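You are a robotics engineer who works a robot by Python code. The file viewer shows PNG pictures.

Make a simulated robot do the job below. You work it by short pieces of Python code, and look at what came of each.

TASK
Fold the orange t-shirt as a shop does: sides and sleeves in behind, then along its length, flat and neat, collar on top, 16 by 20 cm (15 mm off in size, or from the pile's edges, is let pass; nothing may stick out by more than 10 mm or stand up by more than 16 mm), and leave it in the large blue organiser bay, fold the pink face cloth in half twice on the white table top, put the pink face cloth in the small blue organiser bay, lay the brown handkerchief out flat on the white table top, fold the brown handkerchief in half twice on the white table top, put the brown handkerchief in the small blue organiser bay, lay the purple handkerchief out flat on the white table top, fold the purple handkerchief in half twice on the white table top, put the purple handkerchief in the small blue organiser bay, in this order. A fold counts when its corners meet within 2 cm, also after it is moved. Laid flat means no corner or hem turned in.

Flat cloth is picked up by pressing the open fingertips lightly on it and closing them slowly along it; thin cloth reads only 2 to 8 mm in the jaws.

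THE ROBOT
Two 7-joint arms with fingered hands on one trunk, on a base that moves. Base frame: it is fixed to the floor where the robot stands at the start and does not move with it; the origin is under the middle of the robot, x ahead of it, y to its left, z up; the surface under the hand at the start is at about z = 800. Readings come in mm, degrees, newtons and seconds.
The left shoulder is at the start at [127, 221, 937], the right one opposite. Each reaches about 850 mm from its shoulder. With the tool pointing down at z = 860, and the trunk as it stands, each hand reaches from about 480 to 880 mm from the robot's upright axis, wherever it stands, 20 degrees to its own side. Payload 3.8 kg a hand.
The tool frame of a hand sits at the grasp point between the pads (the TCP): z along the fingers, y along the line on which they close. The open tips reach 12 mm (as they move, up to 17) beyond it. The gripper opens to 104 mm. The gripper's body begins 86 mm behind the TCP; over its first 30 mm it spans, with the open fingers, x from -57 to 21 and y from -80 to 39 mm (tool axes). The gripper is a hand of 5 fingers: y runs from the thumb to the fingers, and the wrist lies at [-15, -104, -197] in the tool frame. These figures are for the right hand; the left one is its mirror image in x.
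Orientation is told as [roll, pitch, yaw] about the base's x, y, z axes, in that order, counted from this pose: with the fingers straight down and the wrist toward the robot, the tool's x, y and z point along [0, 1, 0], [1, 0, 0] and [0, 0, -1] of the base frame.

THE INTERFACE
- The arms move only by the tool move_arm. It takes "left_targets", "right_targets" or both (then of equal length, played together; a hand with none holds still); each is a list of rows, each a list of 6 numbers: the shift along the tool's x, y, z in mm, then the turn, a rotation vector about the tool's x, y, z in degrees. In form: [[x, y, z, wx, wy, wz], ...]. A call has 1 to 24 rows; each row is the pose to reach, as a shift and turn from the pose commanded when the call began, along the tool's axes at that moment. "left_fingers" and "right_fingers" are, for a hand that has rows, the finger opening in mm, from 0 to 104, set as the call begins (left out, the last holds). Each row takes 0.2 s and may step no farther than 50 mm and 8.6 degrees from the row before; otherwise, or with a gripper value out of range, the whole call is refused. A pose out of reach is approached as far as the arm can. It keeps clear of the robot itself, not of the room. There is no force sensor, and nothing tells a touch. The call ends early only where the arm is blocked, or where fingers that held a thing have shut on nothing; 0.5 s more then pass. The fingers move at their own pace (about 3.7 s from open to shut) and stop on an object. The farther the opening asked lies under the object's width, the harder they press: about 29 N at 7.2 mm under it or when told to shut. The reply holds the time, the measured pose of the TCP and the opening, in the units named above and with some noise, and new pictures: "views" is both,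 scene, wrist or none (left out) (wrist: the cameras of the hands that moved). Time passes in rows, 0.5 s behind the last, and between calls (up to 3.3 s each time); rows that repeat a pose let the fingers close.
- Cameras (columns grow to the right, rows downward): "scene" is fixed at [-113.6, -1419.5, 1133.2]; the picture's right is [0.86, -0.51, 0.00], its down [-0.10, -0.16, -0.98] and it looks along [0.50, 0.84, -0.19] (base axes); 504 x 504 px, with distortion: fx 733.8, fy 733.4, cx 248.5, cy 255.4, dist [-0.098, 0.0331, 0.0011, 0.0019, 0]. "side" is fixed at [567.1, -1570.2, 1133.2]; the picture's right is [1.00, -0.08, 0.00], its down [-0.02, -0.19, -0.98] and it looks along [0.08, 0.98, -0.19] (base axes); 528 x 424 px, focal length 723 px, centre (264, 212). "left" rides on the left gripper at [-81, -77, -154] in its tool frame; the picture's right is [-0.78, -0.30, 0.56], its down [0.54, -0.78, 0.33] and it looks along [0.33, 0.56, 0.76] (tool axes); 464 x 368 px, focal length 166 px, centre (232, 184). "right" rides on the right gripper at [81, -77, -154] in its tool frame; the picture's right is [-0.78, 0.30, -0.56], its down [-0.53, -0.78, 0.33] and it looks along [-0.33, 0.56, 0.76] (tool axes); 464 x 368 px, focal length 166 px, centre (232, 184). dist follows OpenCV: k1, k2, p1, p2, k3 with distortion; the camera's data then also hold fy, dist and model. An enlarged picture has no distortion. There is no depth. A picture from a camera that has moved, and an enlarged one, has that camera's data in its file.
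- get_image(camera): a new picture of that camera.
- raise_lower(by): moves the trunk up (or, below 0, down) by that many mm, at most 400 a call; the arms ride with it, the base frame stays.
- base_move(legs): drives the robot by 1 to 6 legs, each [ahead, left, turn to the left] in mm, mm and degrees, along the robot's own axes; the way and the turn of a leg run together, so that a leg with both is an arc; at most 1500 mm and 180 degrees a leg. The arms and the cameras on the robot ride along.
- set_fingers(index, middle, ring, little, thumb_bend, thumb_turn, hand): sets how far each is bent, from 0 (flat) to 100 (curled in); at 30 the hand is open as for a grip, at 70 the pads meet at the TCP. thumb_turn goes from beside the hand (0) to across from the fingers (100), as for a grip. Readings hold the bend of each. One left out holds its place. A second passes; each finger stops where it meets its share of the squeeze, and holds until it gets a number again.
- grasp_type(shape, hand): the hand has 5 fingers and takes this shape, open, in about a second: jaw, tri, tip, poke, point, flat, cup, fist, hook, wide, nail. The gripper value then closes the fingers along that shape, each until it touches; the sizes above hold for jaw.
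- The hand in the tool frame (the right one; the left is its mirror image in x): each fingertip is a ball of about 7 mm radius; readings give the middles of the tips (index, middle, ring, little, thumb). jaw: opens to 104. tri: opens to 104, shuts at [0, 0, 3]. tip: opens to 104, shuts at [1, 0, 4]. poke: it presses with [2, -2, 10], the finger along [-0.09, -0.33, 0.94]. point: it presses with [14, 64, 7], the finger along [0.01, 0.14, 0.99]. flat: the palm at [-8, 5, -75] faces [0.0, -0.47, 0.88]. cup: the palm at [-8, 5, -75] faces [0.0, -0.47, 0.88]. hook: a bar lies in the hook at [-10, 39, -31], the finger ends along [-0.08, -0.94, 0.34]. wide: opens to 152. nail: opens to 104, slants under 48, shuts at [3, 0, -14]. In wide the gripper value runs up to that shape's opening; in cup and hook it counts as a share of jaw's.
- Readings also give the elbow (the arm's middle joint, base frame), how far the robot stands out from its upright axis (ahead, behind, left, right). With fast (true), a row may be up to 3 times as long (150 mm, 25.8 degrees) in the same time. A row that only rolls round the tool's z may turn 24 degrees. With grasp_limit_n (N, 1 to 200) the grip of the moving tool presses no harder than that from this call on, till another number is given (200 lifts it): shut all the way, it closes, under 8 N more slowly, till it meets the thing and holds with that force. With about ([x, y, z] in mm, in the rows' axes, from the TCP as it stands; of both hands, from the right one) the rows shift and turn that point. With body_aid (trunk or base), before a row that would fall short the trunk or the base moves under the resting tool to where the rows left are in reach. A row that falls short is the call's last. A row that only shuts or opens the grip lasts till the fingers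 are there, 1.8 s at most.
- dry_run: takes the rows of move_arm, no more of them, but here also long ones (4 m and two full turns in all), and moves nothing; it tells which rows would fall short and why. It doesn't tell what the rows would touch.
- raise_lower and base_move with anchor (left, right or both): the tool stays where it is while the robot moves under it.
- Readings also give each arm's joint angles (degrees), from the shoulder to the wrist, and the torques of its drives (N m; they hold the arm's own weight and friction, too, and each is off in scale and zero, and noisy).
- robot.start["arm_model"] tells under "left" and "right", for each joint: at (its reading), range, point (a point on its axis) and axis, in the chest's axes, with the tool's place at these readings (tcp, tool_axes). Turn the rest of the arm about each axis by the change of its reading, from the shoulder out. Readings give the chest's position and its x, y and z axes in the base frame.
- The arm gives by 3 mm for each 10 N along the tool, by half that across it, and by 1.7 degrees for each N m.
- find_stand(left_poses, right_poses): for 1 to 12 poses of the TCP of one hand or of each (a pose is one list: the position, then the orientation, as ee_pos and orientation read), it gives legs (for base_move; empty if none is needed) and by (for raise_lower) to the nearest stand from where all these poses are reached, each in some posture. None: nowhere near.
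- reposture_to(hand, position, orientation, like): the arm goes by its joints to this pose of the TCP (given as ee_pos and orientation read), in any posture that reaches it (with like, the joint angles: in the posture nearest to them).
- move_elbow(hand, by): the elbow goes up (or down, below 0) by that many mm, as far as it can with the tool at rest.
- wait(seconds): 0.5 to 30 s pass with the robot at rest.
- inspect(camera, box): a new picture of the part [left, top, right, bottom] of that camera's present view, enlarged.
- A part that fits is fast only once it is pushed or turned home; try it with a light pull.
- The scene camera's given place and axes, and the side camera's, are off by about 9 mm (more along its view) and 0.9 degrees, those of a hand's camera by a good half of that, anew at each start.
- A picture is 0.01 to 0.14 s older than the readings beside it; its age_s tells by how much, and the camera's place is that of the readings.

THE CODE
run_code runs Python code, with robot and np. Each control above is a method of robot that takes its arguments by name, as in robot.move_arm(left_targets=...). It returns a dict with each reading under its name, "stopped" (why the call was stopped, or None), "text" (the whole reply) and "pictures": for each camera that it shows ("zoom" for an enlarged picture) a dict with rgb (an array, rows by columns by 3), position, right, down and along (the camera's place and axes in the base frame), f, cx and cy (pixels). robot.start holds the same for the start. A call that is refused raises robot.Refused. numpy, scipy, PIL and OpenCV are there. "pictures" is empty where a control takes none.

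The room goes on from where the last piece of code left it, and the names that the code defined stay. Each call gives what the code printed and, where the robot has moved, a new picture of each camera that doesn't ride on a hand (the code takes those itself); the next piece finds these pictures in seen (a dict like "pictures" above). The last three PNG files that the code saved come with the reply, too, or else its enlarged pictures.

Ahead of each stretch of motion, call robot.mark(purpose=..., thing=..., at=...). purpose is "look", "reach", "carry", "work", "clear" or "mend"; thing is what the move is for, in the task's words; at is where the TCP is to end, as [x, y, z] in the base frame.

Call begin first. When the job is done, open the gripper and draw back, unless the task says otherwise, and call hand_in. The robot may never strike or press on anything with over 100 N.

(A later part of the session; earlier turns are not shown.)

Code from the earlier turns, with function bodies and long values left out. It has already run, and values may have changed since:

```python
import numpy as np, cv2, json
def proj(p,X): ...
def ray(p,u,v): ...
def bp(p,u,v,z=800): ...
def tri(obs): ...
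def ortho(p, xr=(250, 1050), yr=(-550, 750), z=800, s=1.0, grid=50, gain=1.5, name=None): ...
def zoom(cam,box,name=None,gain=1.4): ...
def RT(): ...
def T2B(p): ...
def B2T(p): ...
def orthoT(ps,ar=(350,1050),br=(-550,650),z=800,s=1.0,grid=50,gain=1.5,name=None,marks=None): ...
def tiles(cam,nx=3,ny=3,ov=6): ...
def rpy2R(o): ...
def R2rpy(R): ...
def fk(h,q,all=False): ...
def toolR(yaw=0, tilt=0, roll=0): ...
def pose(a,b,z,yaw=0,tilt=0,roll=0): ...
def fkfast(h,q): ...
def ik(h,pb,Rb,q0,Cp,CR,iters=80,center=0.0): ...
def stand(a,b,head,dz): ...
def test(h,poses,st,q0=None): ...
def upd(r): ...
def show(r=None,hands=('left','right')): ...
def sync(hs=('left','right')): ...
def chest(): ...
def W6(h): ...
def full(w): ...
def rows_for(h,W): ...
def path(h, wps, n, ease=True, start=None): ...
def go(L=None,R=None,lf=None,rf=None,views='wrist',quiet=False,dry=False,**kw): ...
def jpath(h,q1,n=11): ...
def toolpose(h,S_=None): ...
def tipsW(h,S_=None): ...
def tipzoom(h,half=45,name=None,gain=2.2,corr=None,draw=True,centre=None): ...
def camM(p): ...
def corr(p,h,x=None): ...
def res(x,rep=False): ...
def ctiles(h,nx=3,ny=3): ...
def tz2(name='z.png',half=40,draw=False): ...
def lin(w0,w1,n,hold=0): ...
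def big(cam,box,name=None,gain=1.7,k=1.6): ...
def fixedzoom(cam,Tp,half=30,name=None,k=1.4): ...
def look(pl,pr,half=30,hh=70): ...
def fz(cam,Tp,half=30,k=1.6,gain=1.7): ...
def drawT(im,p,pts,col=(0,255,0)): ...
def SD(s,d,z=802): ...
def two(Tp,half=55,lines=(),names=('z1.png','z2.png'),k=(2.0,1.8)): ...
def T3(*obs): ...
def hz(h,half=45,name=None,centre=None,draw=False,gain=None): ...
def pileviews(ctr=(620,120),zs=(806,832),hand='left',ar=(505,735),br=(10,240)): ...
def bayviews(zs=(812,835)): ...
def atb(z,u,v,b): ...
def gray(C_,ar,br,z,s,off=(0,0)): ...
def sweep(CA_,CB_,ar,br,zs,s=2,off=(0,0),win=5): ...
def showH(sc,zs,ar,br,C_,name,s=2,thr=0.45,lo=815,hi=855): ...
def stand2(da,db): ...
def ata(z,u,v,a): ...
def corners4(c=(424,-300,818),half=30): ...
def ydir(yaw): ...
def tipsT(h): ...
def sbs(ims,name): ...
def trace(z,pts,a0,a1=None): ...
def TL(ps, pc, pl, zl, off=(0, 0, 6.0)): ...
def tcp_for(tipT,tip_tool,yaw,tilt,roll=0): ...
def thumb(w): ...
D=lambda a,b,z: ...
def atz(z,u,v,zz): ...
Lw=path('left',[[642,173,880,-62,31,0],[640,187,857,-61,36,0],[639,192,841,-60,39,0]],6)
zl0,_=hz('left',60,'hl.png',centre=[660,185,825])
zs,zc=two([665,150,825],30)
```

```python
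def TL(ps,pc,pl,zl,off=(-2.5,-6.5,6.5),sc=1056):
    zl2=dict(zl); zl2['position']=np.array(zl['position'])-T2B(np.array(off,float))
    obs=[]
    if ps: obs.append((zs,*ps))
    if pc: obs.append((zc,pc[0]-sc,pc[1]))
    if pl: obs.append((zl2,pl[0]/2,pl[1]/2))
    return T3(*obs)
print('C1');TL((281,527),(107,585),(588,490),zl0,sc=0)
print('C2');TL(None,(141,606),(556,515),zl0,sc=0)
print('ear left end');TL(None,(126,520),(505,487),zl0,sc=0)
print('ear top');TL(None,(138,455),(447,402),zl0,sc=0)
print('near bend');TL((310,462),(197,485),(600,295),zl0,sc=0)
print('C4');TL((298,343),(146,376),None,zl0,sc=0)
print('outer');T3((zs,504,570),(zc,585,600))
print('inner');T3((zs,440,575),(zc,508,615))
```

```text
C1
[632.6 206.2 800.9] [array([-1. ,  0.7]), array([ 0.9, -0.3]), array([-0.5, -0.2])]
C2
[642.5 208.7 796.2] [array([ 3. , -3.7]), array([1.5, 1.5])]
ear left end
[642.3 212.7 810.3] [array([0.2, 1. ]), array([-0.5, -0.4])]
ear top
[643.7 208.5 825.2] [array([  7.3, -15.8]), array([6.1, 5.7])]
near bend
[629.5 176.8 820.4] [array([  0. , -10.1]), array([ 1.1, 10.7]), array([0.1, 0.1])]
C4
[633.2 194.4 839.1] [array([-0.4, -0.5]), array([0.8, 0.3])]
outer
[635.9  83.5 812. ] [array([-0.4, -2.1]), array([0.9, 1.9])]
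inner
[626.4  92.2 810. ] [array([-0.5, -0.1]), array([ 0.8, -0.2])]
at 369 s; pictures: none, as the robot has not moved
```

```python
robot.mark(purpose='clear',thing='pink face cloth',at=list(map(float,T2B([625,205,880]))))
w0=W6('left')
Lw=[w0+D(2,0,0),w0+D(3,0,1),w0+D(2,2,3),w0+D(0,6,5),w0+D(-4,13,7),w0+D(-9,22,11)]+list(path('left',[[622,222,868,-52,30,0],[625,200,885,-38,18,0]],5,start=w0+D(-9,22,11)))
r=go(Lw,None,lf=22)
zl0,_=hz('left',60,'hl.png',centre=[660,185,820])
zs,zc=two([665,160,825],30)
```

```text
t 371.8 base [86.4, 8.9, 19.6] chest [116.6, 16.8, 1104.4] 11.5
left T [624.5 199.1 886.1] rpyT [  0.1 -18.  -38. ] w 20.2 q [54, 77, -48, 117, 82, -36, -3] elb [ 224.  479. 1045.]
    left meas-cmd [-0.5 -0.9  1.1] tips [[-5.8, 17.8, 4.5], [10.7, 18.4, 4.2], [27.9, 18.5, 0.5], [0.2, -18.7, 2.5]] tq [6.89, 4.78, 10.22, 1.08, -0.03, 0.72, 0.04]
at 372 s; pictures: scene, side, hl.png, z1.png, z2.png
```

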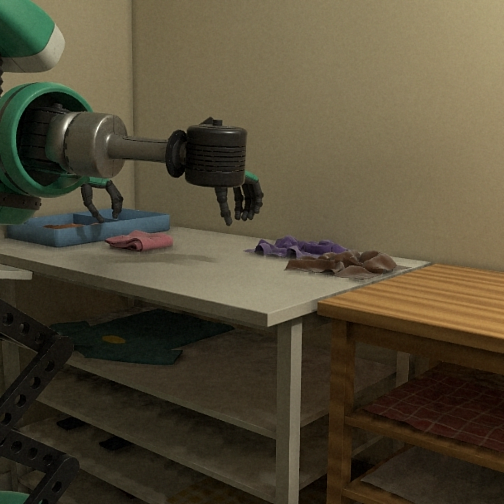

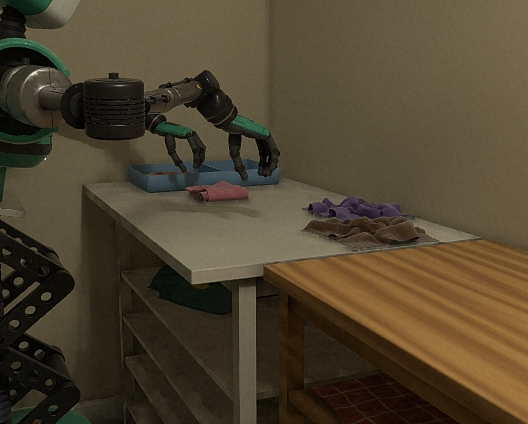

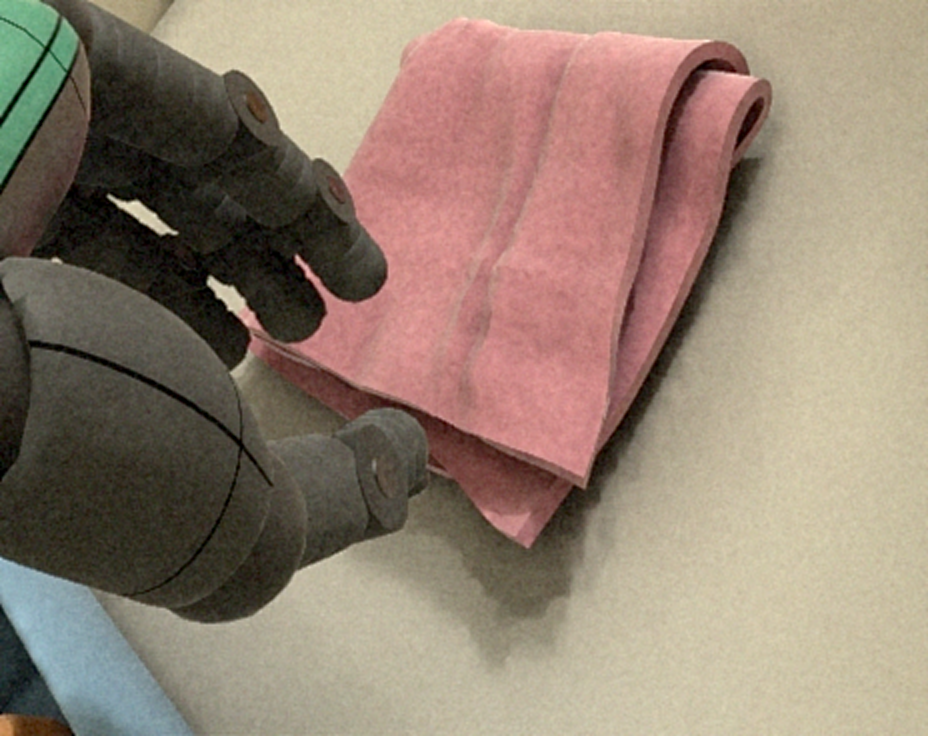

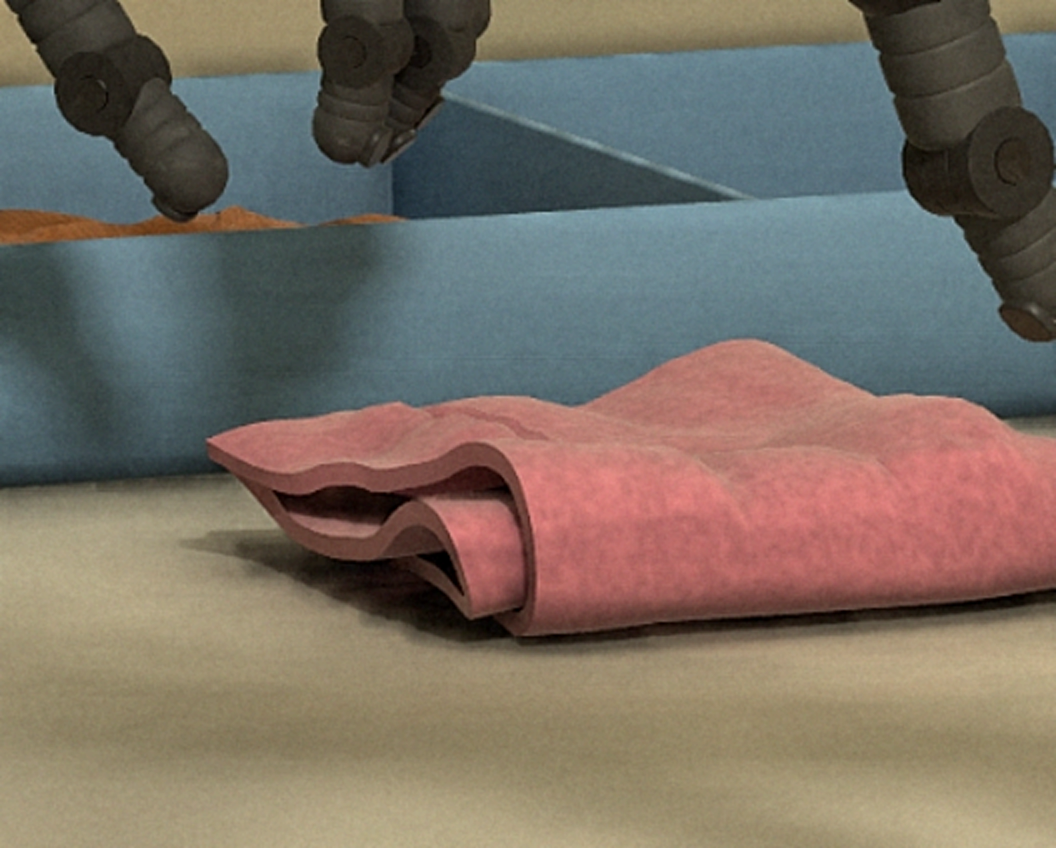

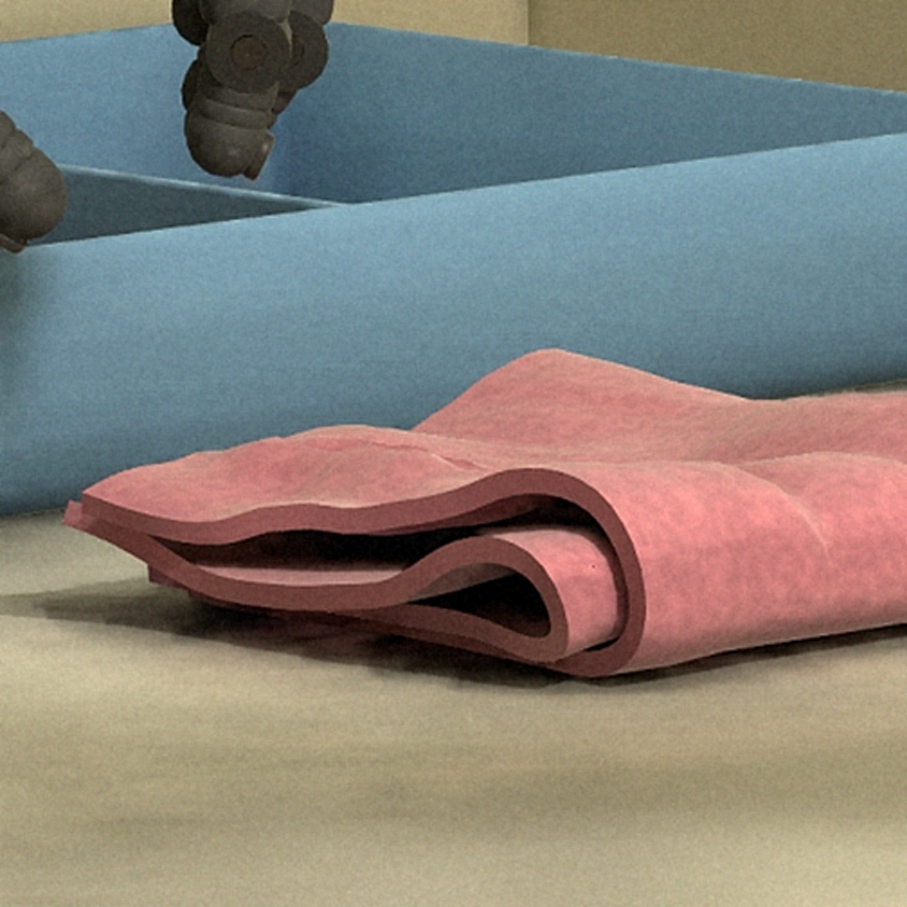

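```python
zl0,_=hz('left',30,'hl.png',centre=[628,205,818])
zs,imS=fz('side',[630,205,815],14,2.0); zc,imC=fz('scene',[630,205,815],14,1.8); sbs([imS,imC],'z0.png')
tl=ctiles('left'); orthoT(tl,(590,790),(50,250),828,4.0,10,1.8,'oL.png')
```

```text
at 372 s; pictures: hl.png, z0.png, oL.png
```

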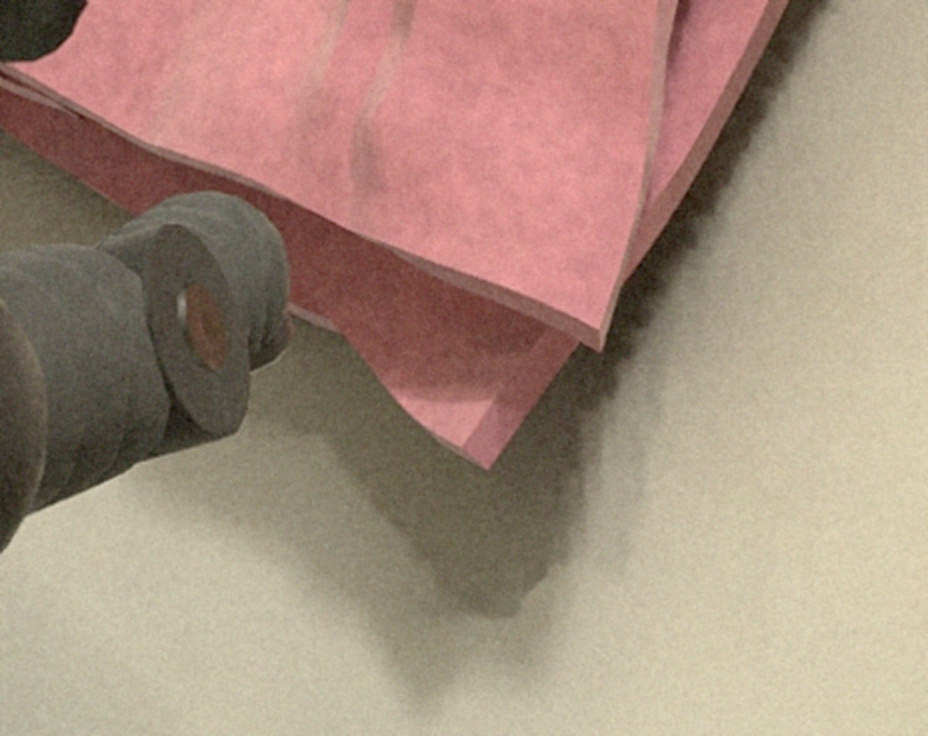

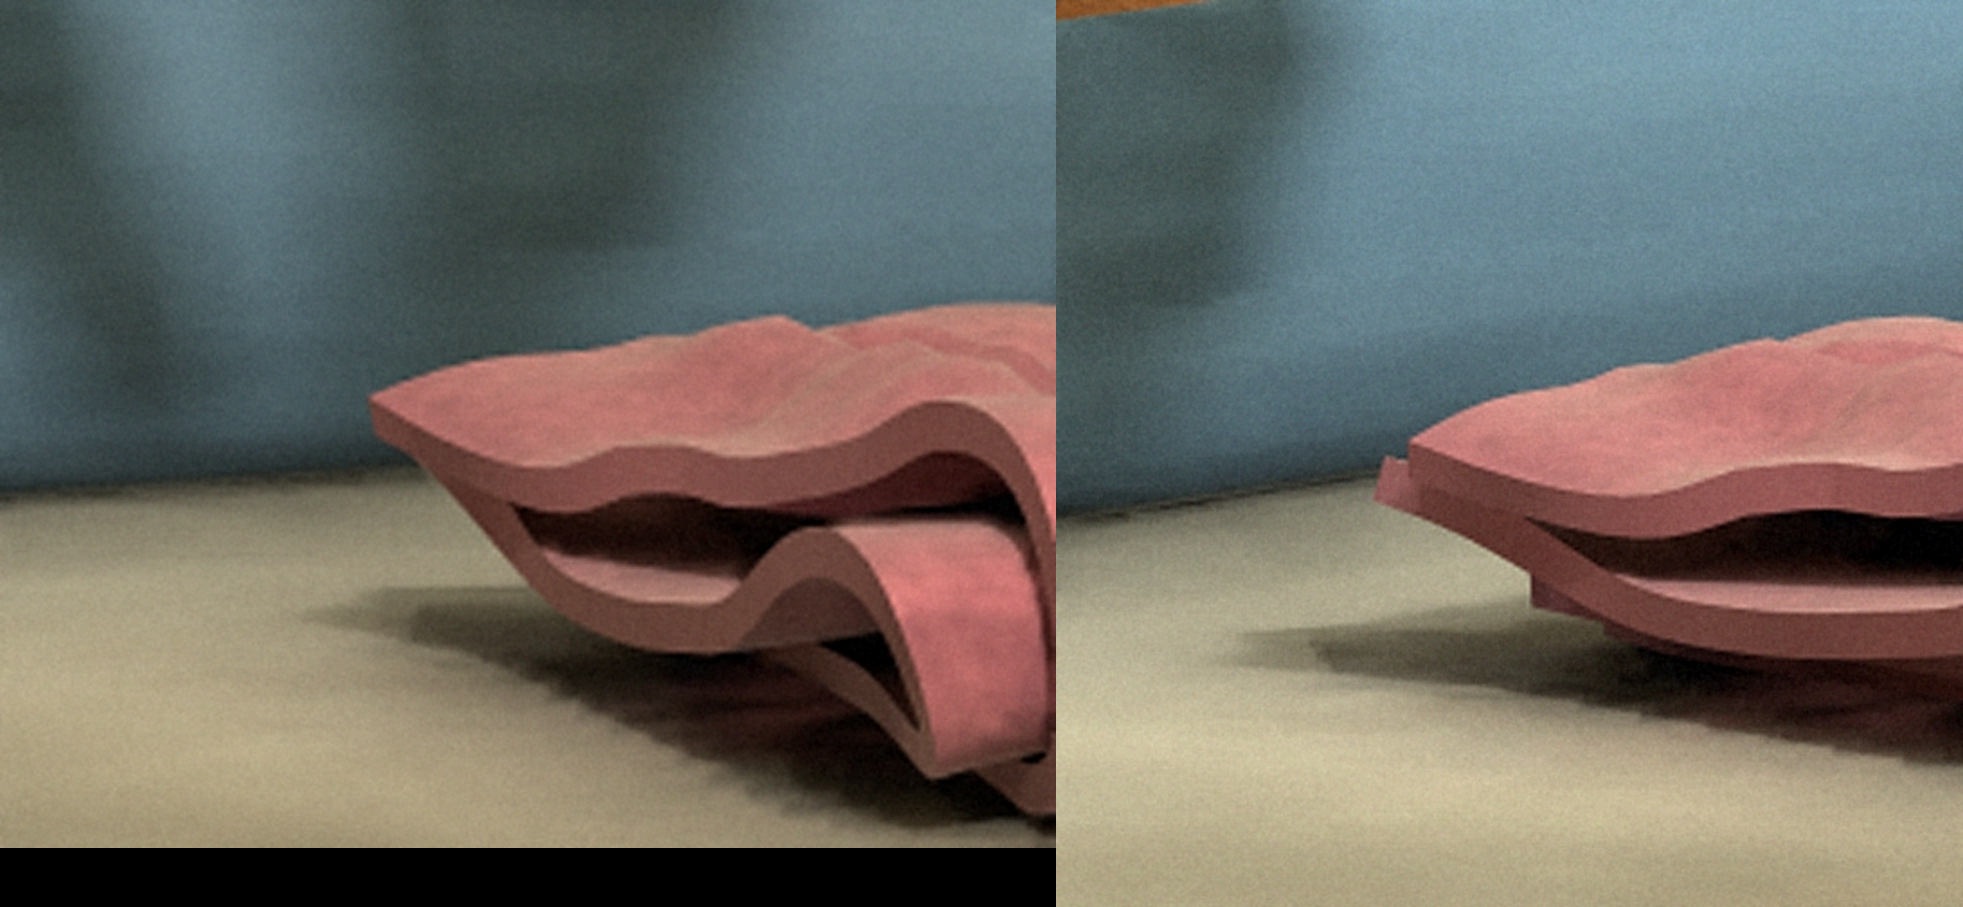

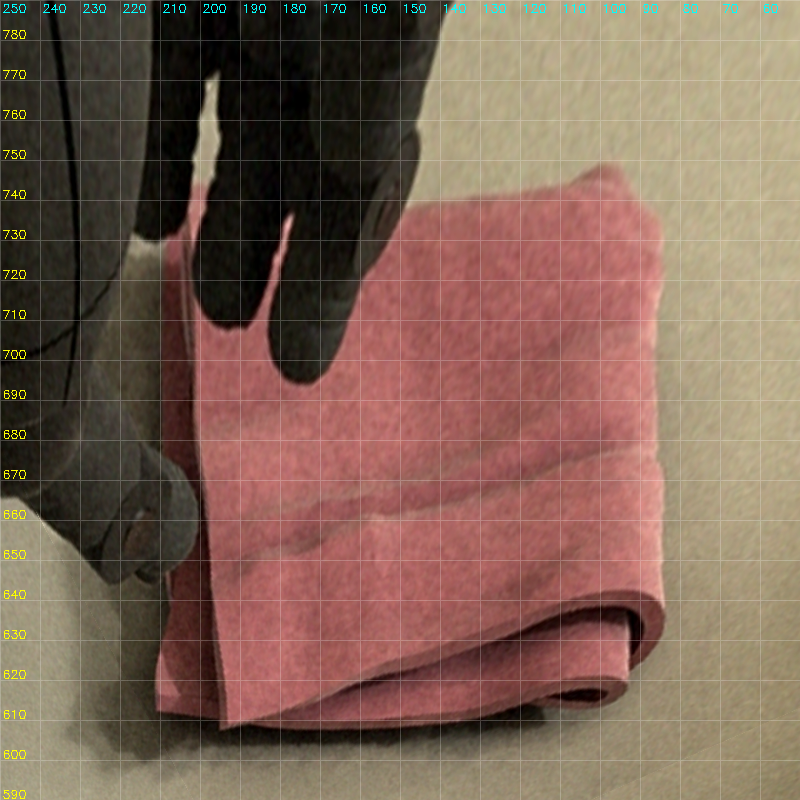

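```python
print('C4 fixed');TL((372,415),(1410,462),None,zl0)
print('C4');TL((372,415),(1410,462),(600,338),zl0,off=(-2,-5,6.5))
print('C3');TL(None,(1381,480),(478,458),zl0,off=(-2,-5,6.5))
print('inner edge'); print(trace(zc,[(325,480),(400,515),(470,550),(560,605),(640,630),(760,638)],[620,618,616,614,612,612]))
print('C1',trace(zc,[(475,590)],632.5),'C2',trace(zc,[(548,625)],642.5))
```

```text
C4 fixed
[611.7 198.3 819.1] [array([-1. ,  1.8]), array([ 1.4, -2.3])]
C4
[612.  198.7 819.1] [array([0.8, 1.1]), array([ 1.2, -2.9]), array([0.7, 0.7])]
C3
[621.8 215.6 814. ] [array([ 1.4, -0.1]), array([-0.1,  0. ])]
inner edge
[[620.  213.3 814.4   0. ]
 [618.  199.7 812.9  13.8]
 [616.  187.  811.3  26.9]
 [614.  171.5 808.1  42.8]
 [612.  157.4 807.7  57. ]
 [612.  140.2 809.   74.3]]
C1 [[632.5 207.2 803.    0. ]] C2 [[642.5 208.9 798.1   0. ]]
at 372 s; pictures: none, as the robot has not moved
```

```python
wa=tcp_for([598,193,815],thumb(21),-28,36); print(np.round(wa,1))
```

```text
[609.1 186.7 828.4 -28.   36.    0. ]
at 372 s; pictures: none, as the robot has not moved
```

```python
robot.mark(purpose='mend',thing='pink face cloth',at=list(map(float,T2B(wa[:3]))))
Lw=path('left',[[609,191,860,-33,28,0],wa],6)
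r=go(Lw,None,dry=True)
if 'every row' in r['text']:
    r=go(Lw,None)
    print(np.round(tipsT('left'),1))
    zl0,_=hz('left',40,'hl.png',centre=[618,195,818])
    zs,imS=fz('side',[620,195,818],18,2.0); zc,imC=fz('scene',[620,195,818],18,1.8); sbs([imS,imC],'z0.png')
```

```text
every row is in reach
left fingertips at the last pose, as now bent (base frame): [[530.0, 366.0, 837.0], [533.0, 382.0, 837.0], [533.0, 399.0, 840.0], [531.0, 414.0, 851.0], [501.0, 376.0, 816.0]]
t 373.7 base [86.4, 8.9, 19.5] chest [116.5, 16.3, 1105.1] 11.4
left T [608.6 186.7 829.3] rpyT [  0.1 -36.  -28. ] w 20.2 q [12, 75, -27, 124, -1, -13, 67] elb [ 177.  477. 1008.]
    left meas-cmd [-0.5 -0.   0.9] tips [[-5.8, 17.8, 4.5], [10.7, 18.4, 4.2], [27.9, 18.5, 0.5], [0.2, -18.7, 2.5]] tq [5.15, 6.9, 8.35, 1.97, -0.21, 0.39, 0.0]
[[621.  173.6 836.1]
 [629.  188.  836.7]
 [635.2 204.2 839.8]
 [637.6 218.2 851.8]
 [596.7 193.3 816.3]]
at 374 s; pictures: scene, side, hl.png, z0.png
```

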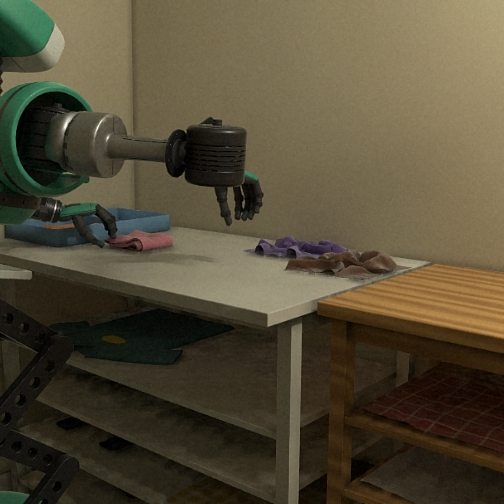

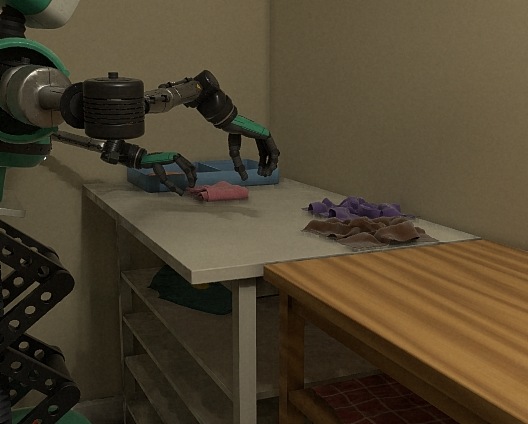

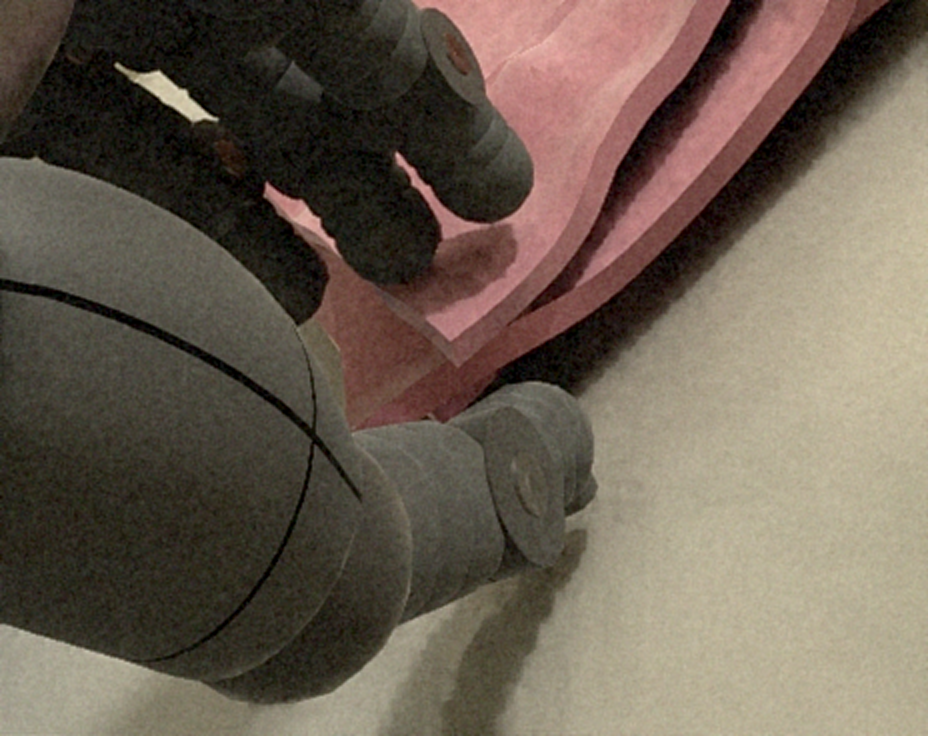

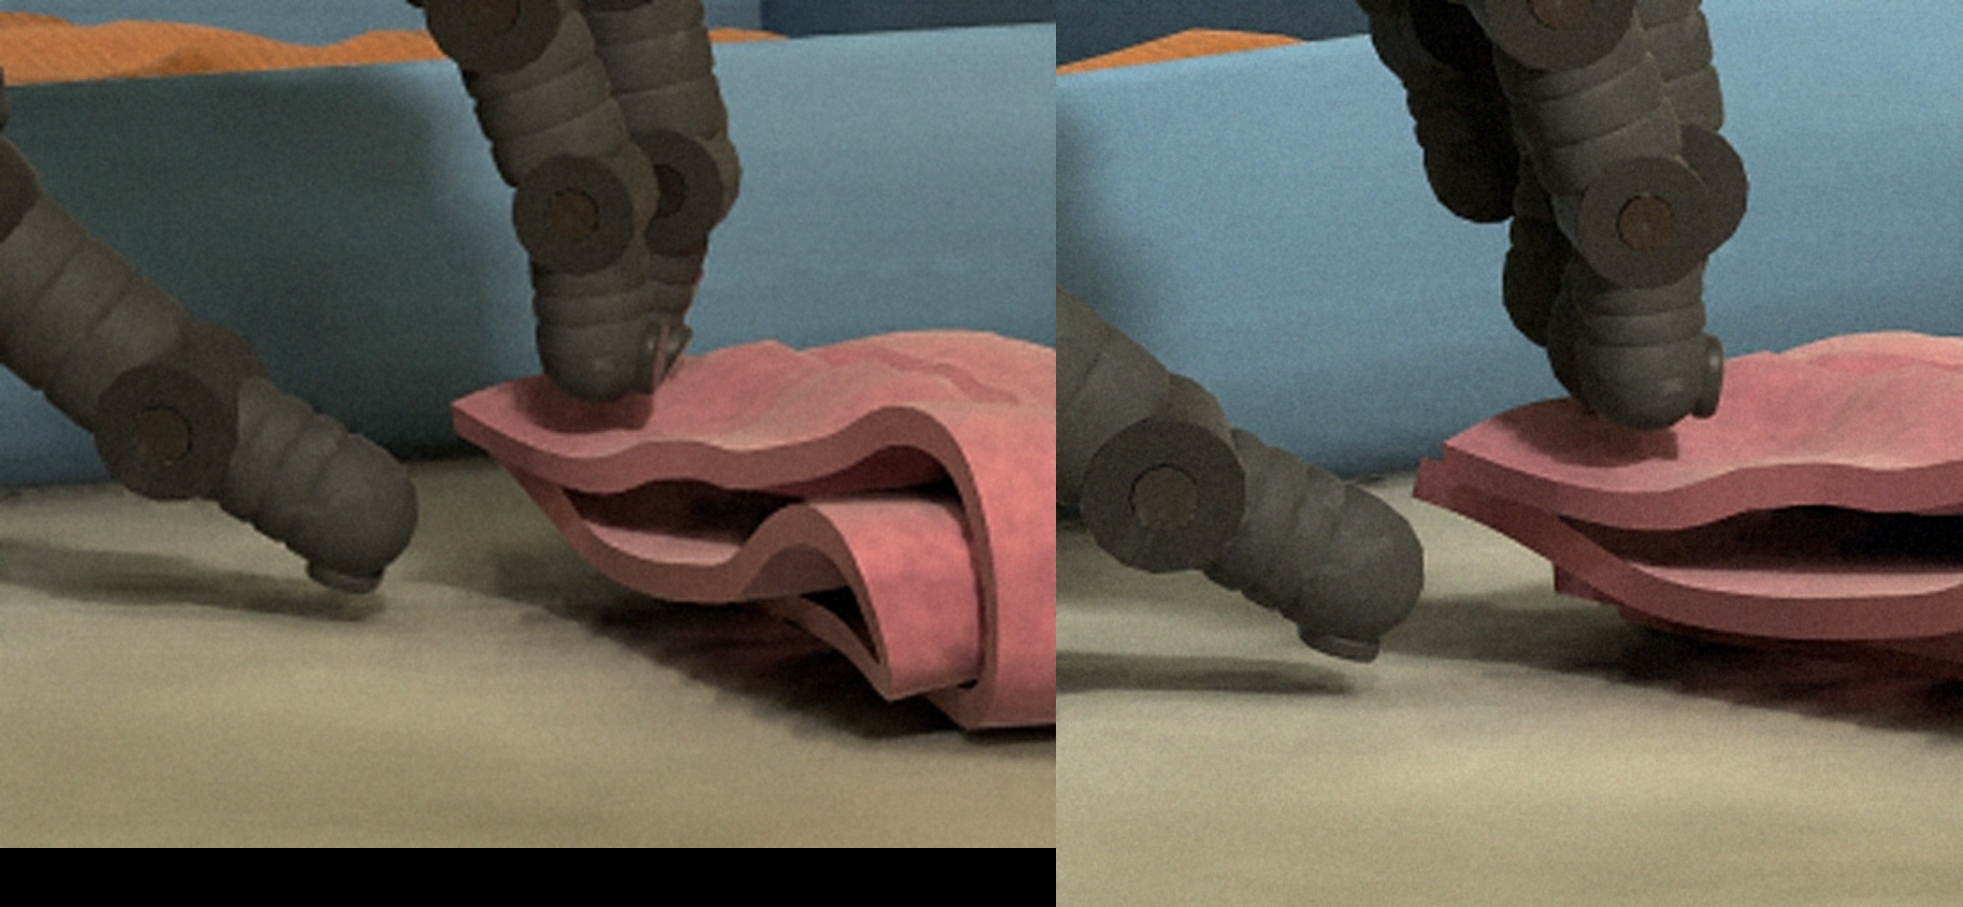

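```python
t=T3((zs,355,512),(zc,299,570))
w0=W6('left')
d=np.array([624,198.5])-t[:2]; print(d)
r=go([w0+D(d[0]*0.3,d[1]*0.6+2,-1.7),w0+D(d[0]*0.55,d[1]+3,-1.9),w0+D(d[0]*0.8,d[1]+2,-1.7),w0+D(d[0],d[1],-0.5)],None)
print(np.round(tipsT('left'),1))
zl0,_=hz('left',40,'hl.png',centre=[622,195,818])
zs,imS=fz('side',[620,195,818],18,2.0); zc,imC=fz('scene',[620,195,818],18,1.8); sbs([imS,imC],'z0.png')
```

```text
[599.4 198.2 809. ] [array([-0.7, -0.6]), array([1.3, 0.1])]
[24.5533131  0.3363992]
t 374.8 base [86.4, 8.9, 19.5] chest [116.7, 16.4, 1105.1] 11.5
left T [633.6 186.7 828.7] rpyT [  0.1 -35.9 -28. ] w 20.2 q [25, 73, -38, 119, 6, -12, 61] elb [ 198.  473. 1003.]
    left meas-cmd [-0.1 -0.4  0.8] tips [[-5.8, 17.8, 4.5], [10.7, 18.4, 4.2], [27.9, 18.5, 0.5], [0.2, -18.7, 2.5]] tq [5.78, 6.2, 9.0, 2.14, -0.18, 0.34, -0.01]
[[645.9 173.6 835.5]
 [654.  188.  836.1]
 [660.2 204.2 839.2]
 [662.5 218.2 851.2]
 [621.6 193.3 815.7]]
at 375 s; pictures: scene, side, hl.png, z0.png
```

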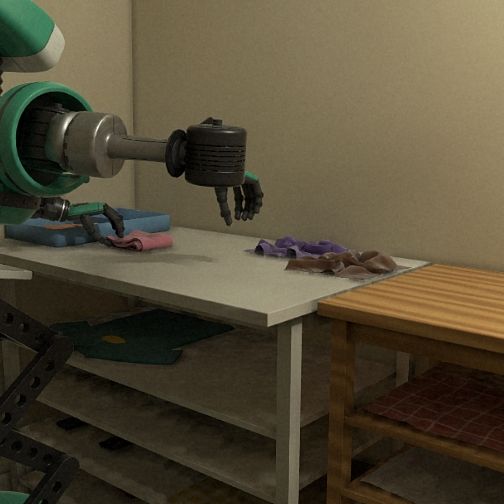

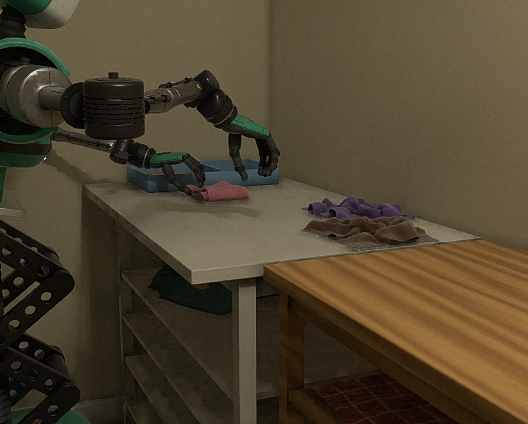

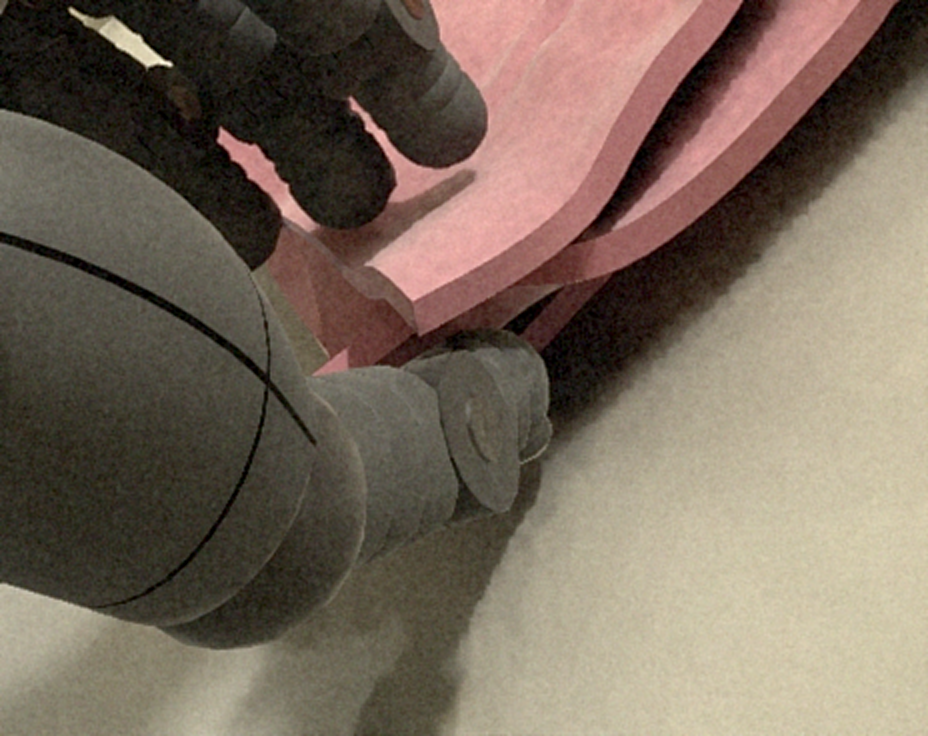

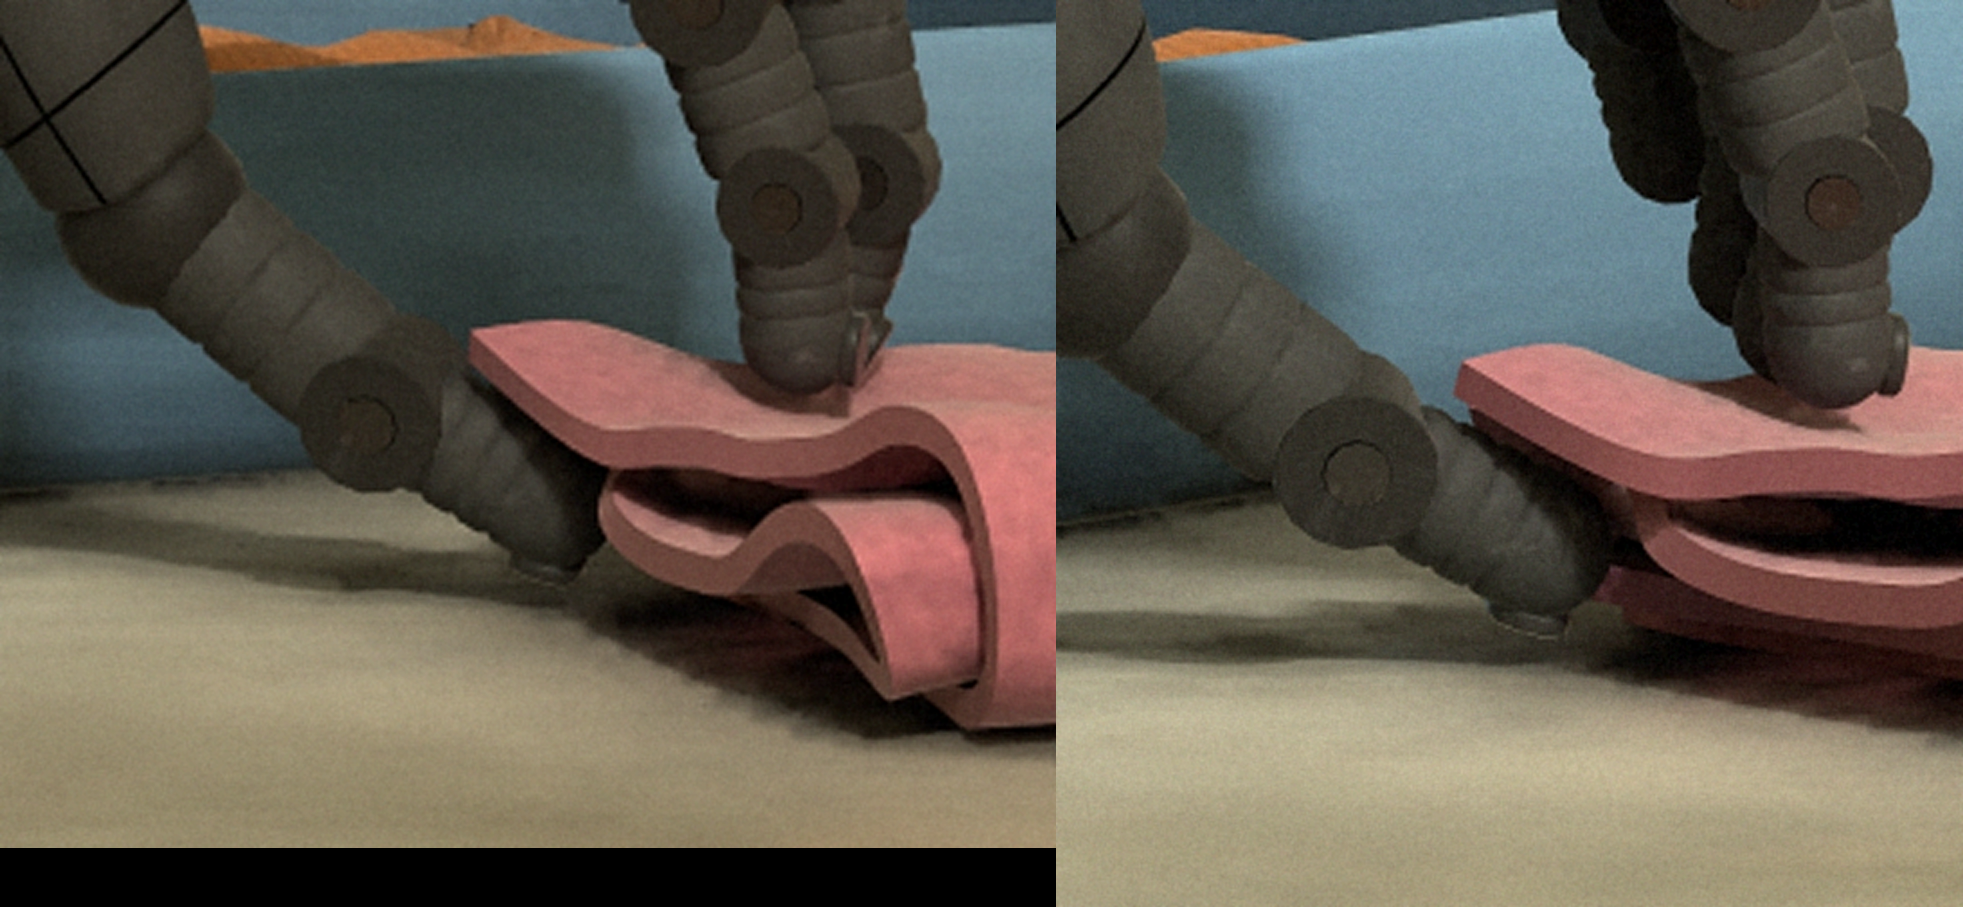

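```python
w0=W6('left')
r=go([w0+D(0,1,1),w0+D(-1.5,2,1),w0+D(-3,3,0.5),w0+D(-4,4,0),w0+D(-4,4,0),w0+D(-4,4,0),w0+D(-4,4,0),w0+D(-3,3,8),w0+D(0,1,20),w0+D(6,0,30)],None,lf=0)
print(np.round(tipsT('left'),1))
zl0,_=hz('left',60,'hl.png',centre=[650,190,825])
zs,zc=two([665,160,825],30)
```

```text
t 377.0 base [86.4, 8.9, 19.5] chest [116.7, 16.3, 1105.1] 11.4
left T [638.6 186.5 858.6] rpyT [  0.  -35.9 -28. ] w 0.0 q [33, 76, -42, 121, 13, -14, 58] elb [ 203.  478. 1022.]
    left meas-cmd [-1.1 -0.5  0.7] tips [[-6.7, 5.9, 4.7], [6.5, 4.8, 5.8], [27.6, 0.4, 0.5], [-1.6, -9.5, 4.2]] tq [5.83, 6.46, 9.09, 1.98, -0.3, 0.4, -0.01]
[[642.1 177.1 858.3]
 [648.1 188.9 856.7]
 [652.1 210.6 858.4]
 [654.  226.8 870.9]
 [633.3 187.6 849.6]]
at 377 s; pictures: scene, side, hl.png, z1.png, z2.png
```

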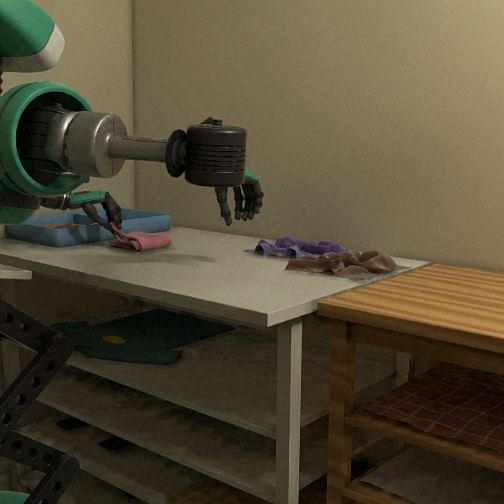

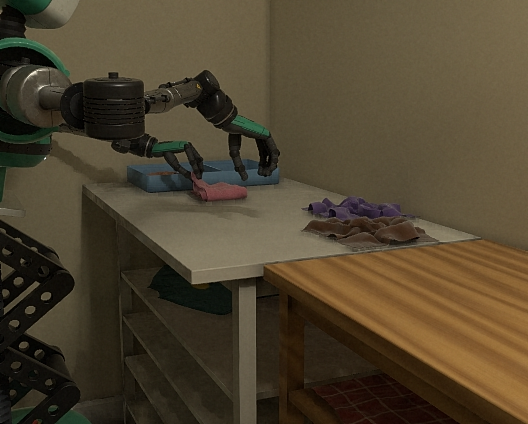

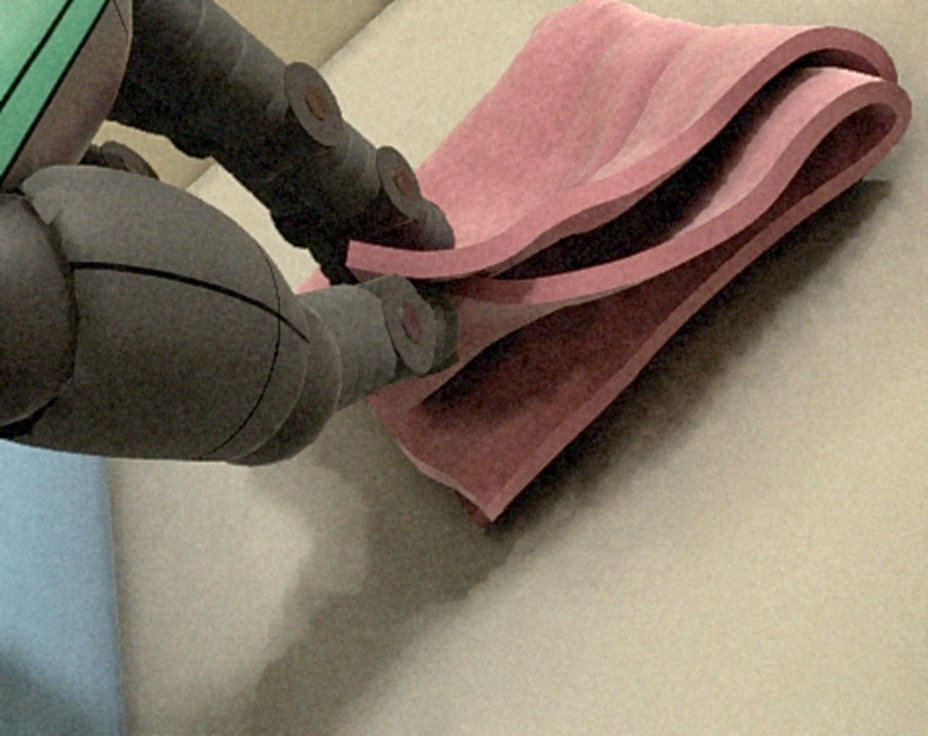

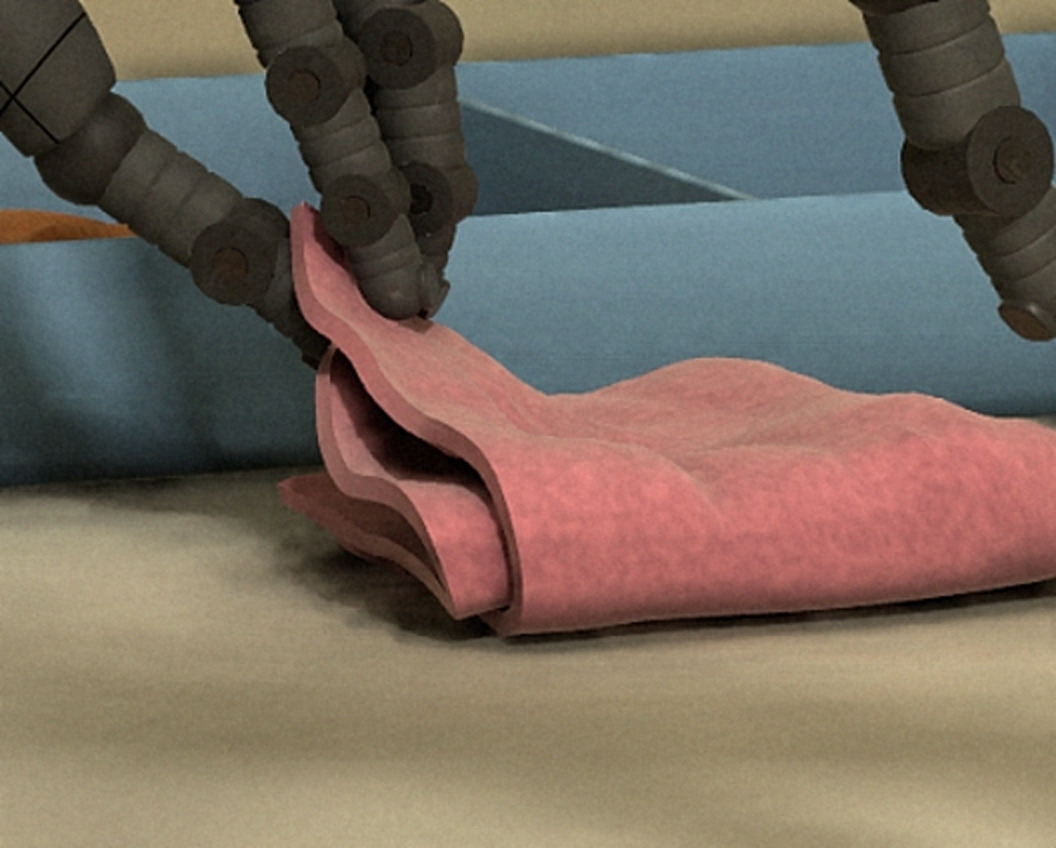

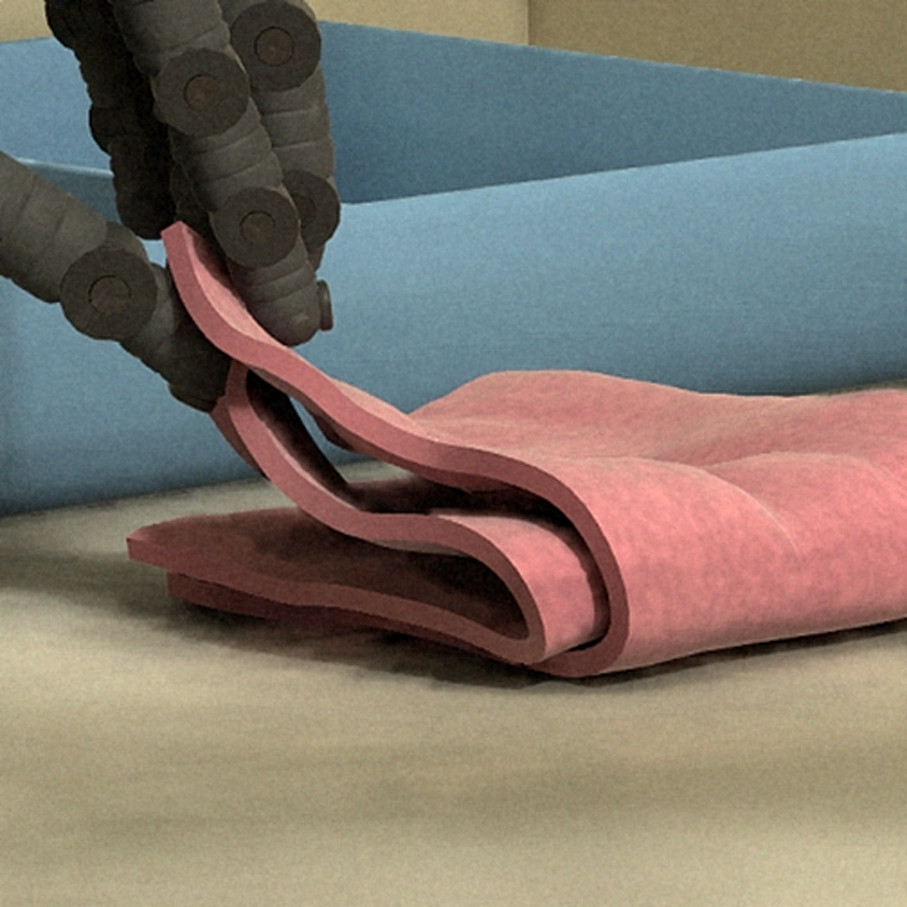

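```python
r=go([[638,189,849,-28,39,0],[636,192,840,-28,42,0],[638,193,836,-28,44,0],[643,193,835,-28,45,0],[648,193,835,-28,45,0]],None,dry=True)
if 'every row' in r['text']:
    r=go([[638,189,849,-28,39,0],[636,192,840,-28,42,0],[638,193,836,-28,44,0],[643,193,835,-28,45,0],[648,193,835,-28,45,0]],None)
    print(np.round(tipsT('left'),1))
    zl0,_=hz('left',60,'hl.png',centre=[650,190,825])
    zs,zc=two([680,170,825],32)
```

```text
every row is in reach
left fingertips at the last pose, as now bent (base frame): [[556.0, 384.0, 837.0], [558.0, 398.0, 835.0], [554.0, 420.0, 836.0], [548.0, 436.0, 847.0], [545.0, 392.0, 826.0]]
t 378.5 base [86.4, 8.9, 19.6] chest [116.6, 16.4, 1105.1] 11.4
left T [647.1 192.4 836. ] rpyT [ -0.1 -44.8 -28. ] w 0.0 q [11, 63, -22, 115, -7, -4, 63] elb [177. 455. 956.]
    left meas-cmd [-0.9 -0.6  1. ] tips [[-5.7, 6.0, 4.2], [7.2, 5.9, 6.7], [27.6, 0.4, 0.5], [-1.6, -9.5, 4.2]] tq [5.27, 6.25, 8.66, 3.2, -0.04, 0.32, 0.0]
[[650.8 184.  837.3]
 [658.3 194.6 835.4]
 [660.6 216.5 835.9]
 [660.9 233.5 847.3]
 [643.  192.8 826.3]]
at 379 s; pictures: scene, side, hl.png, z1.png, z2.png
```

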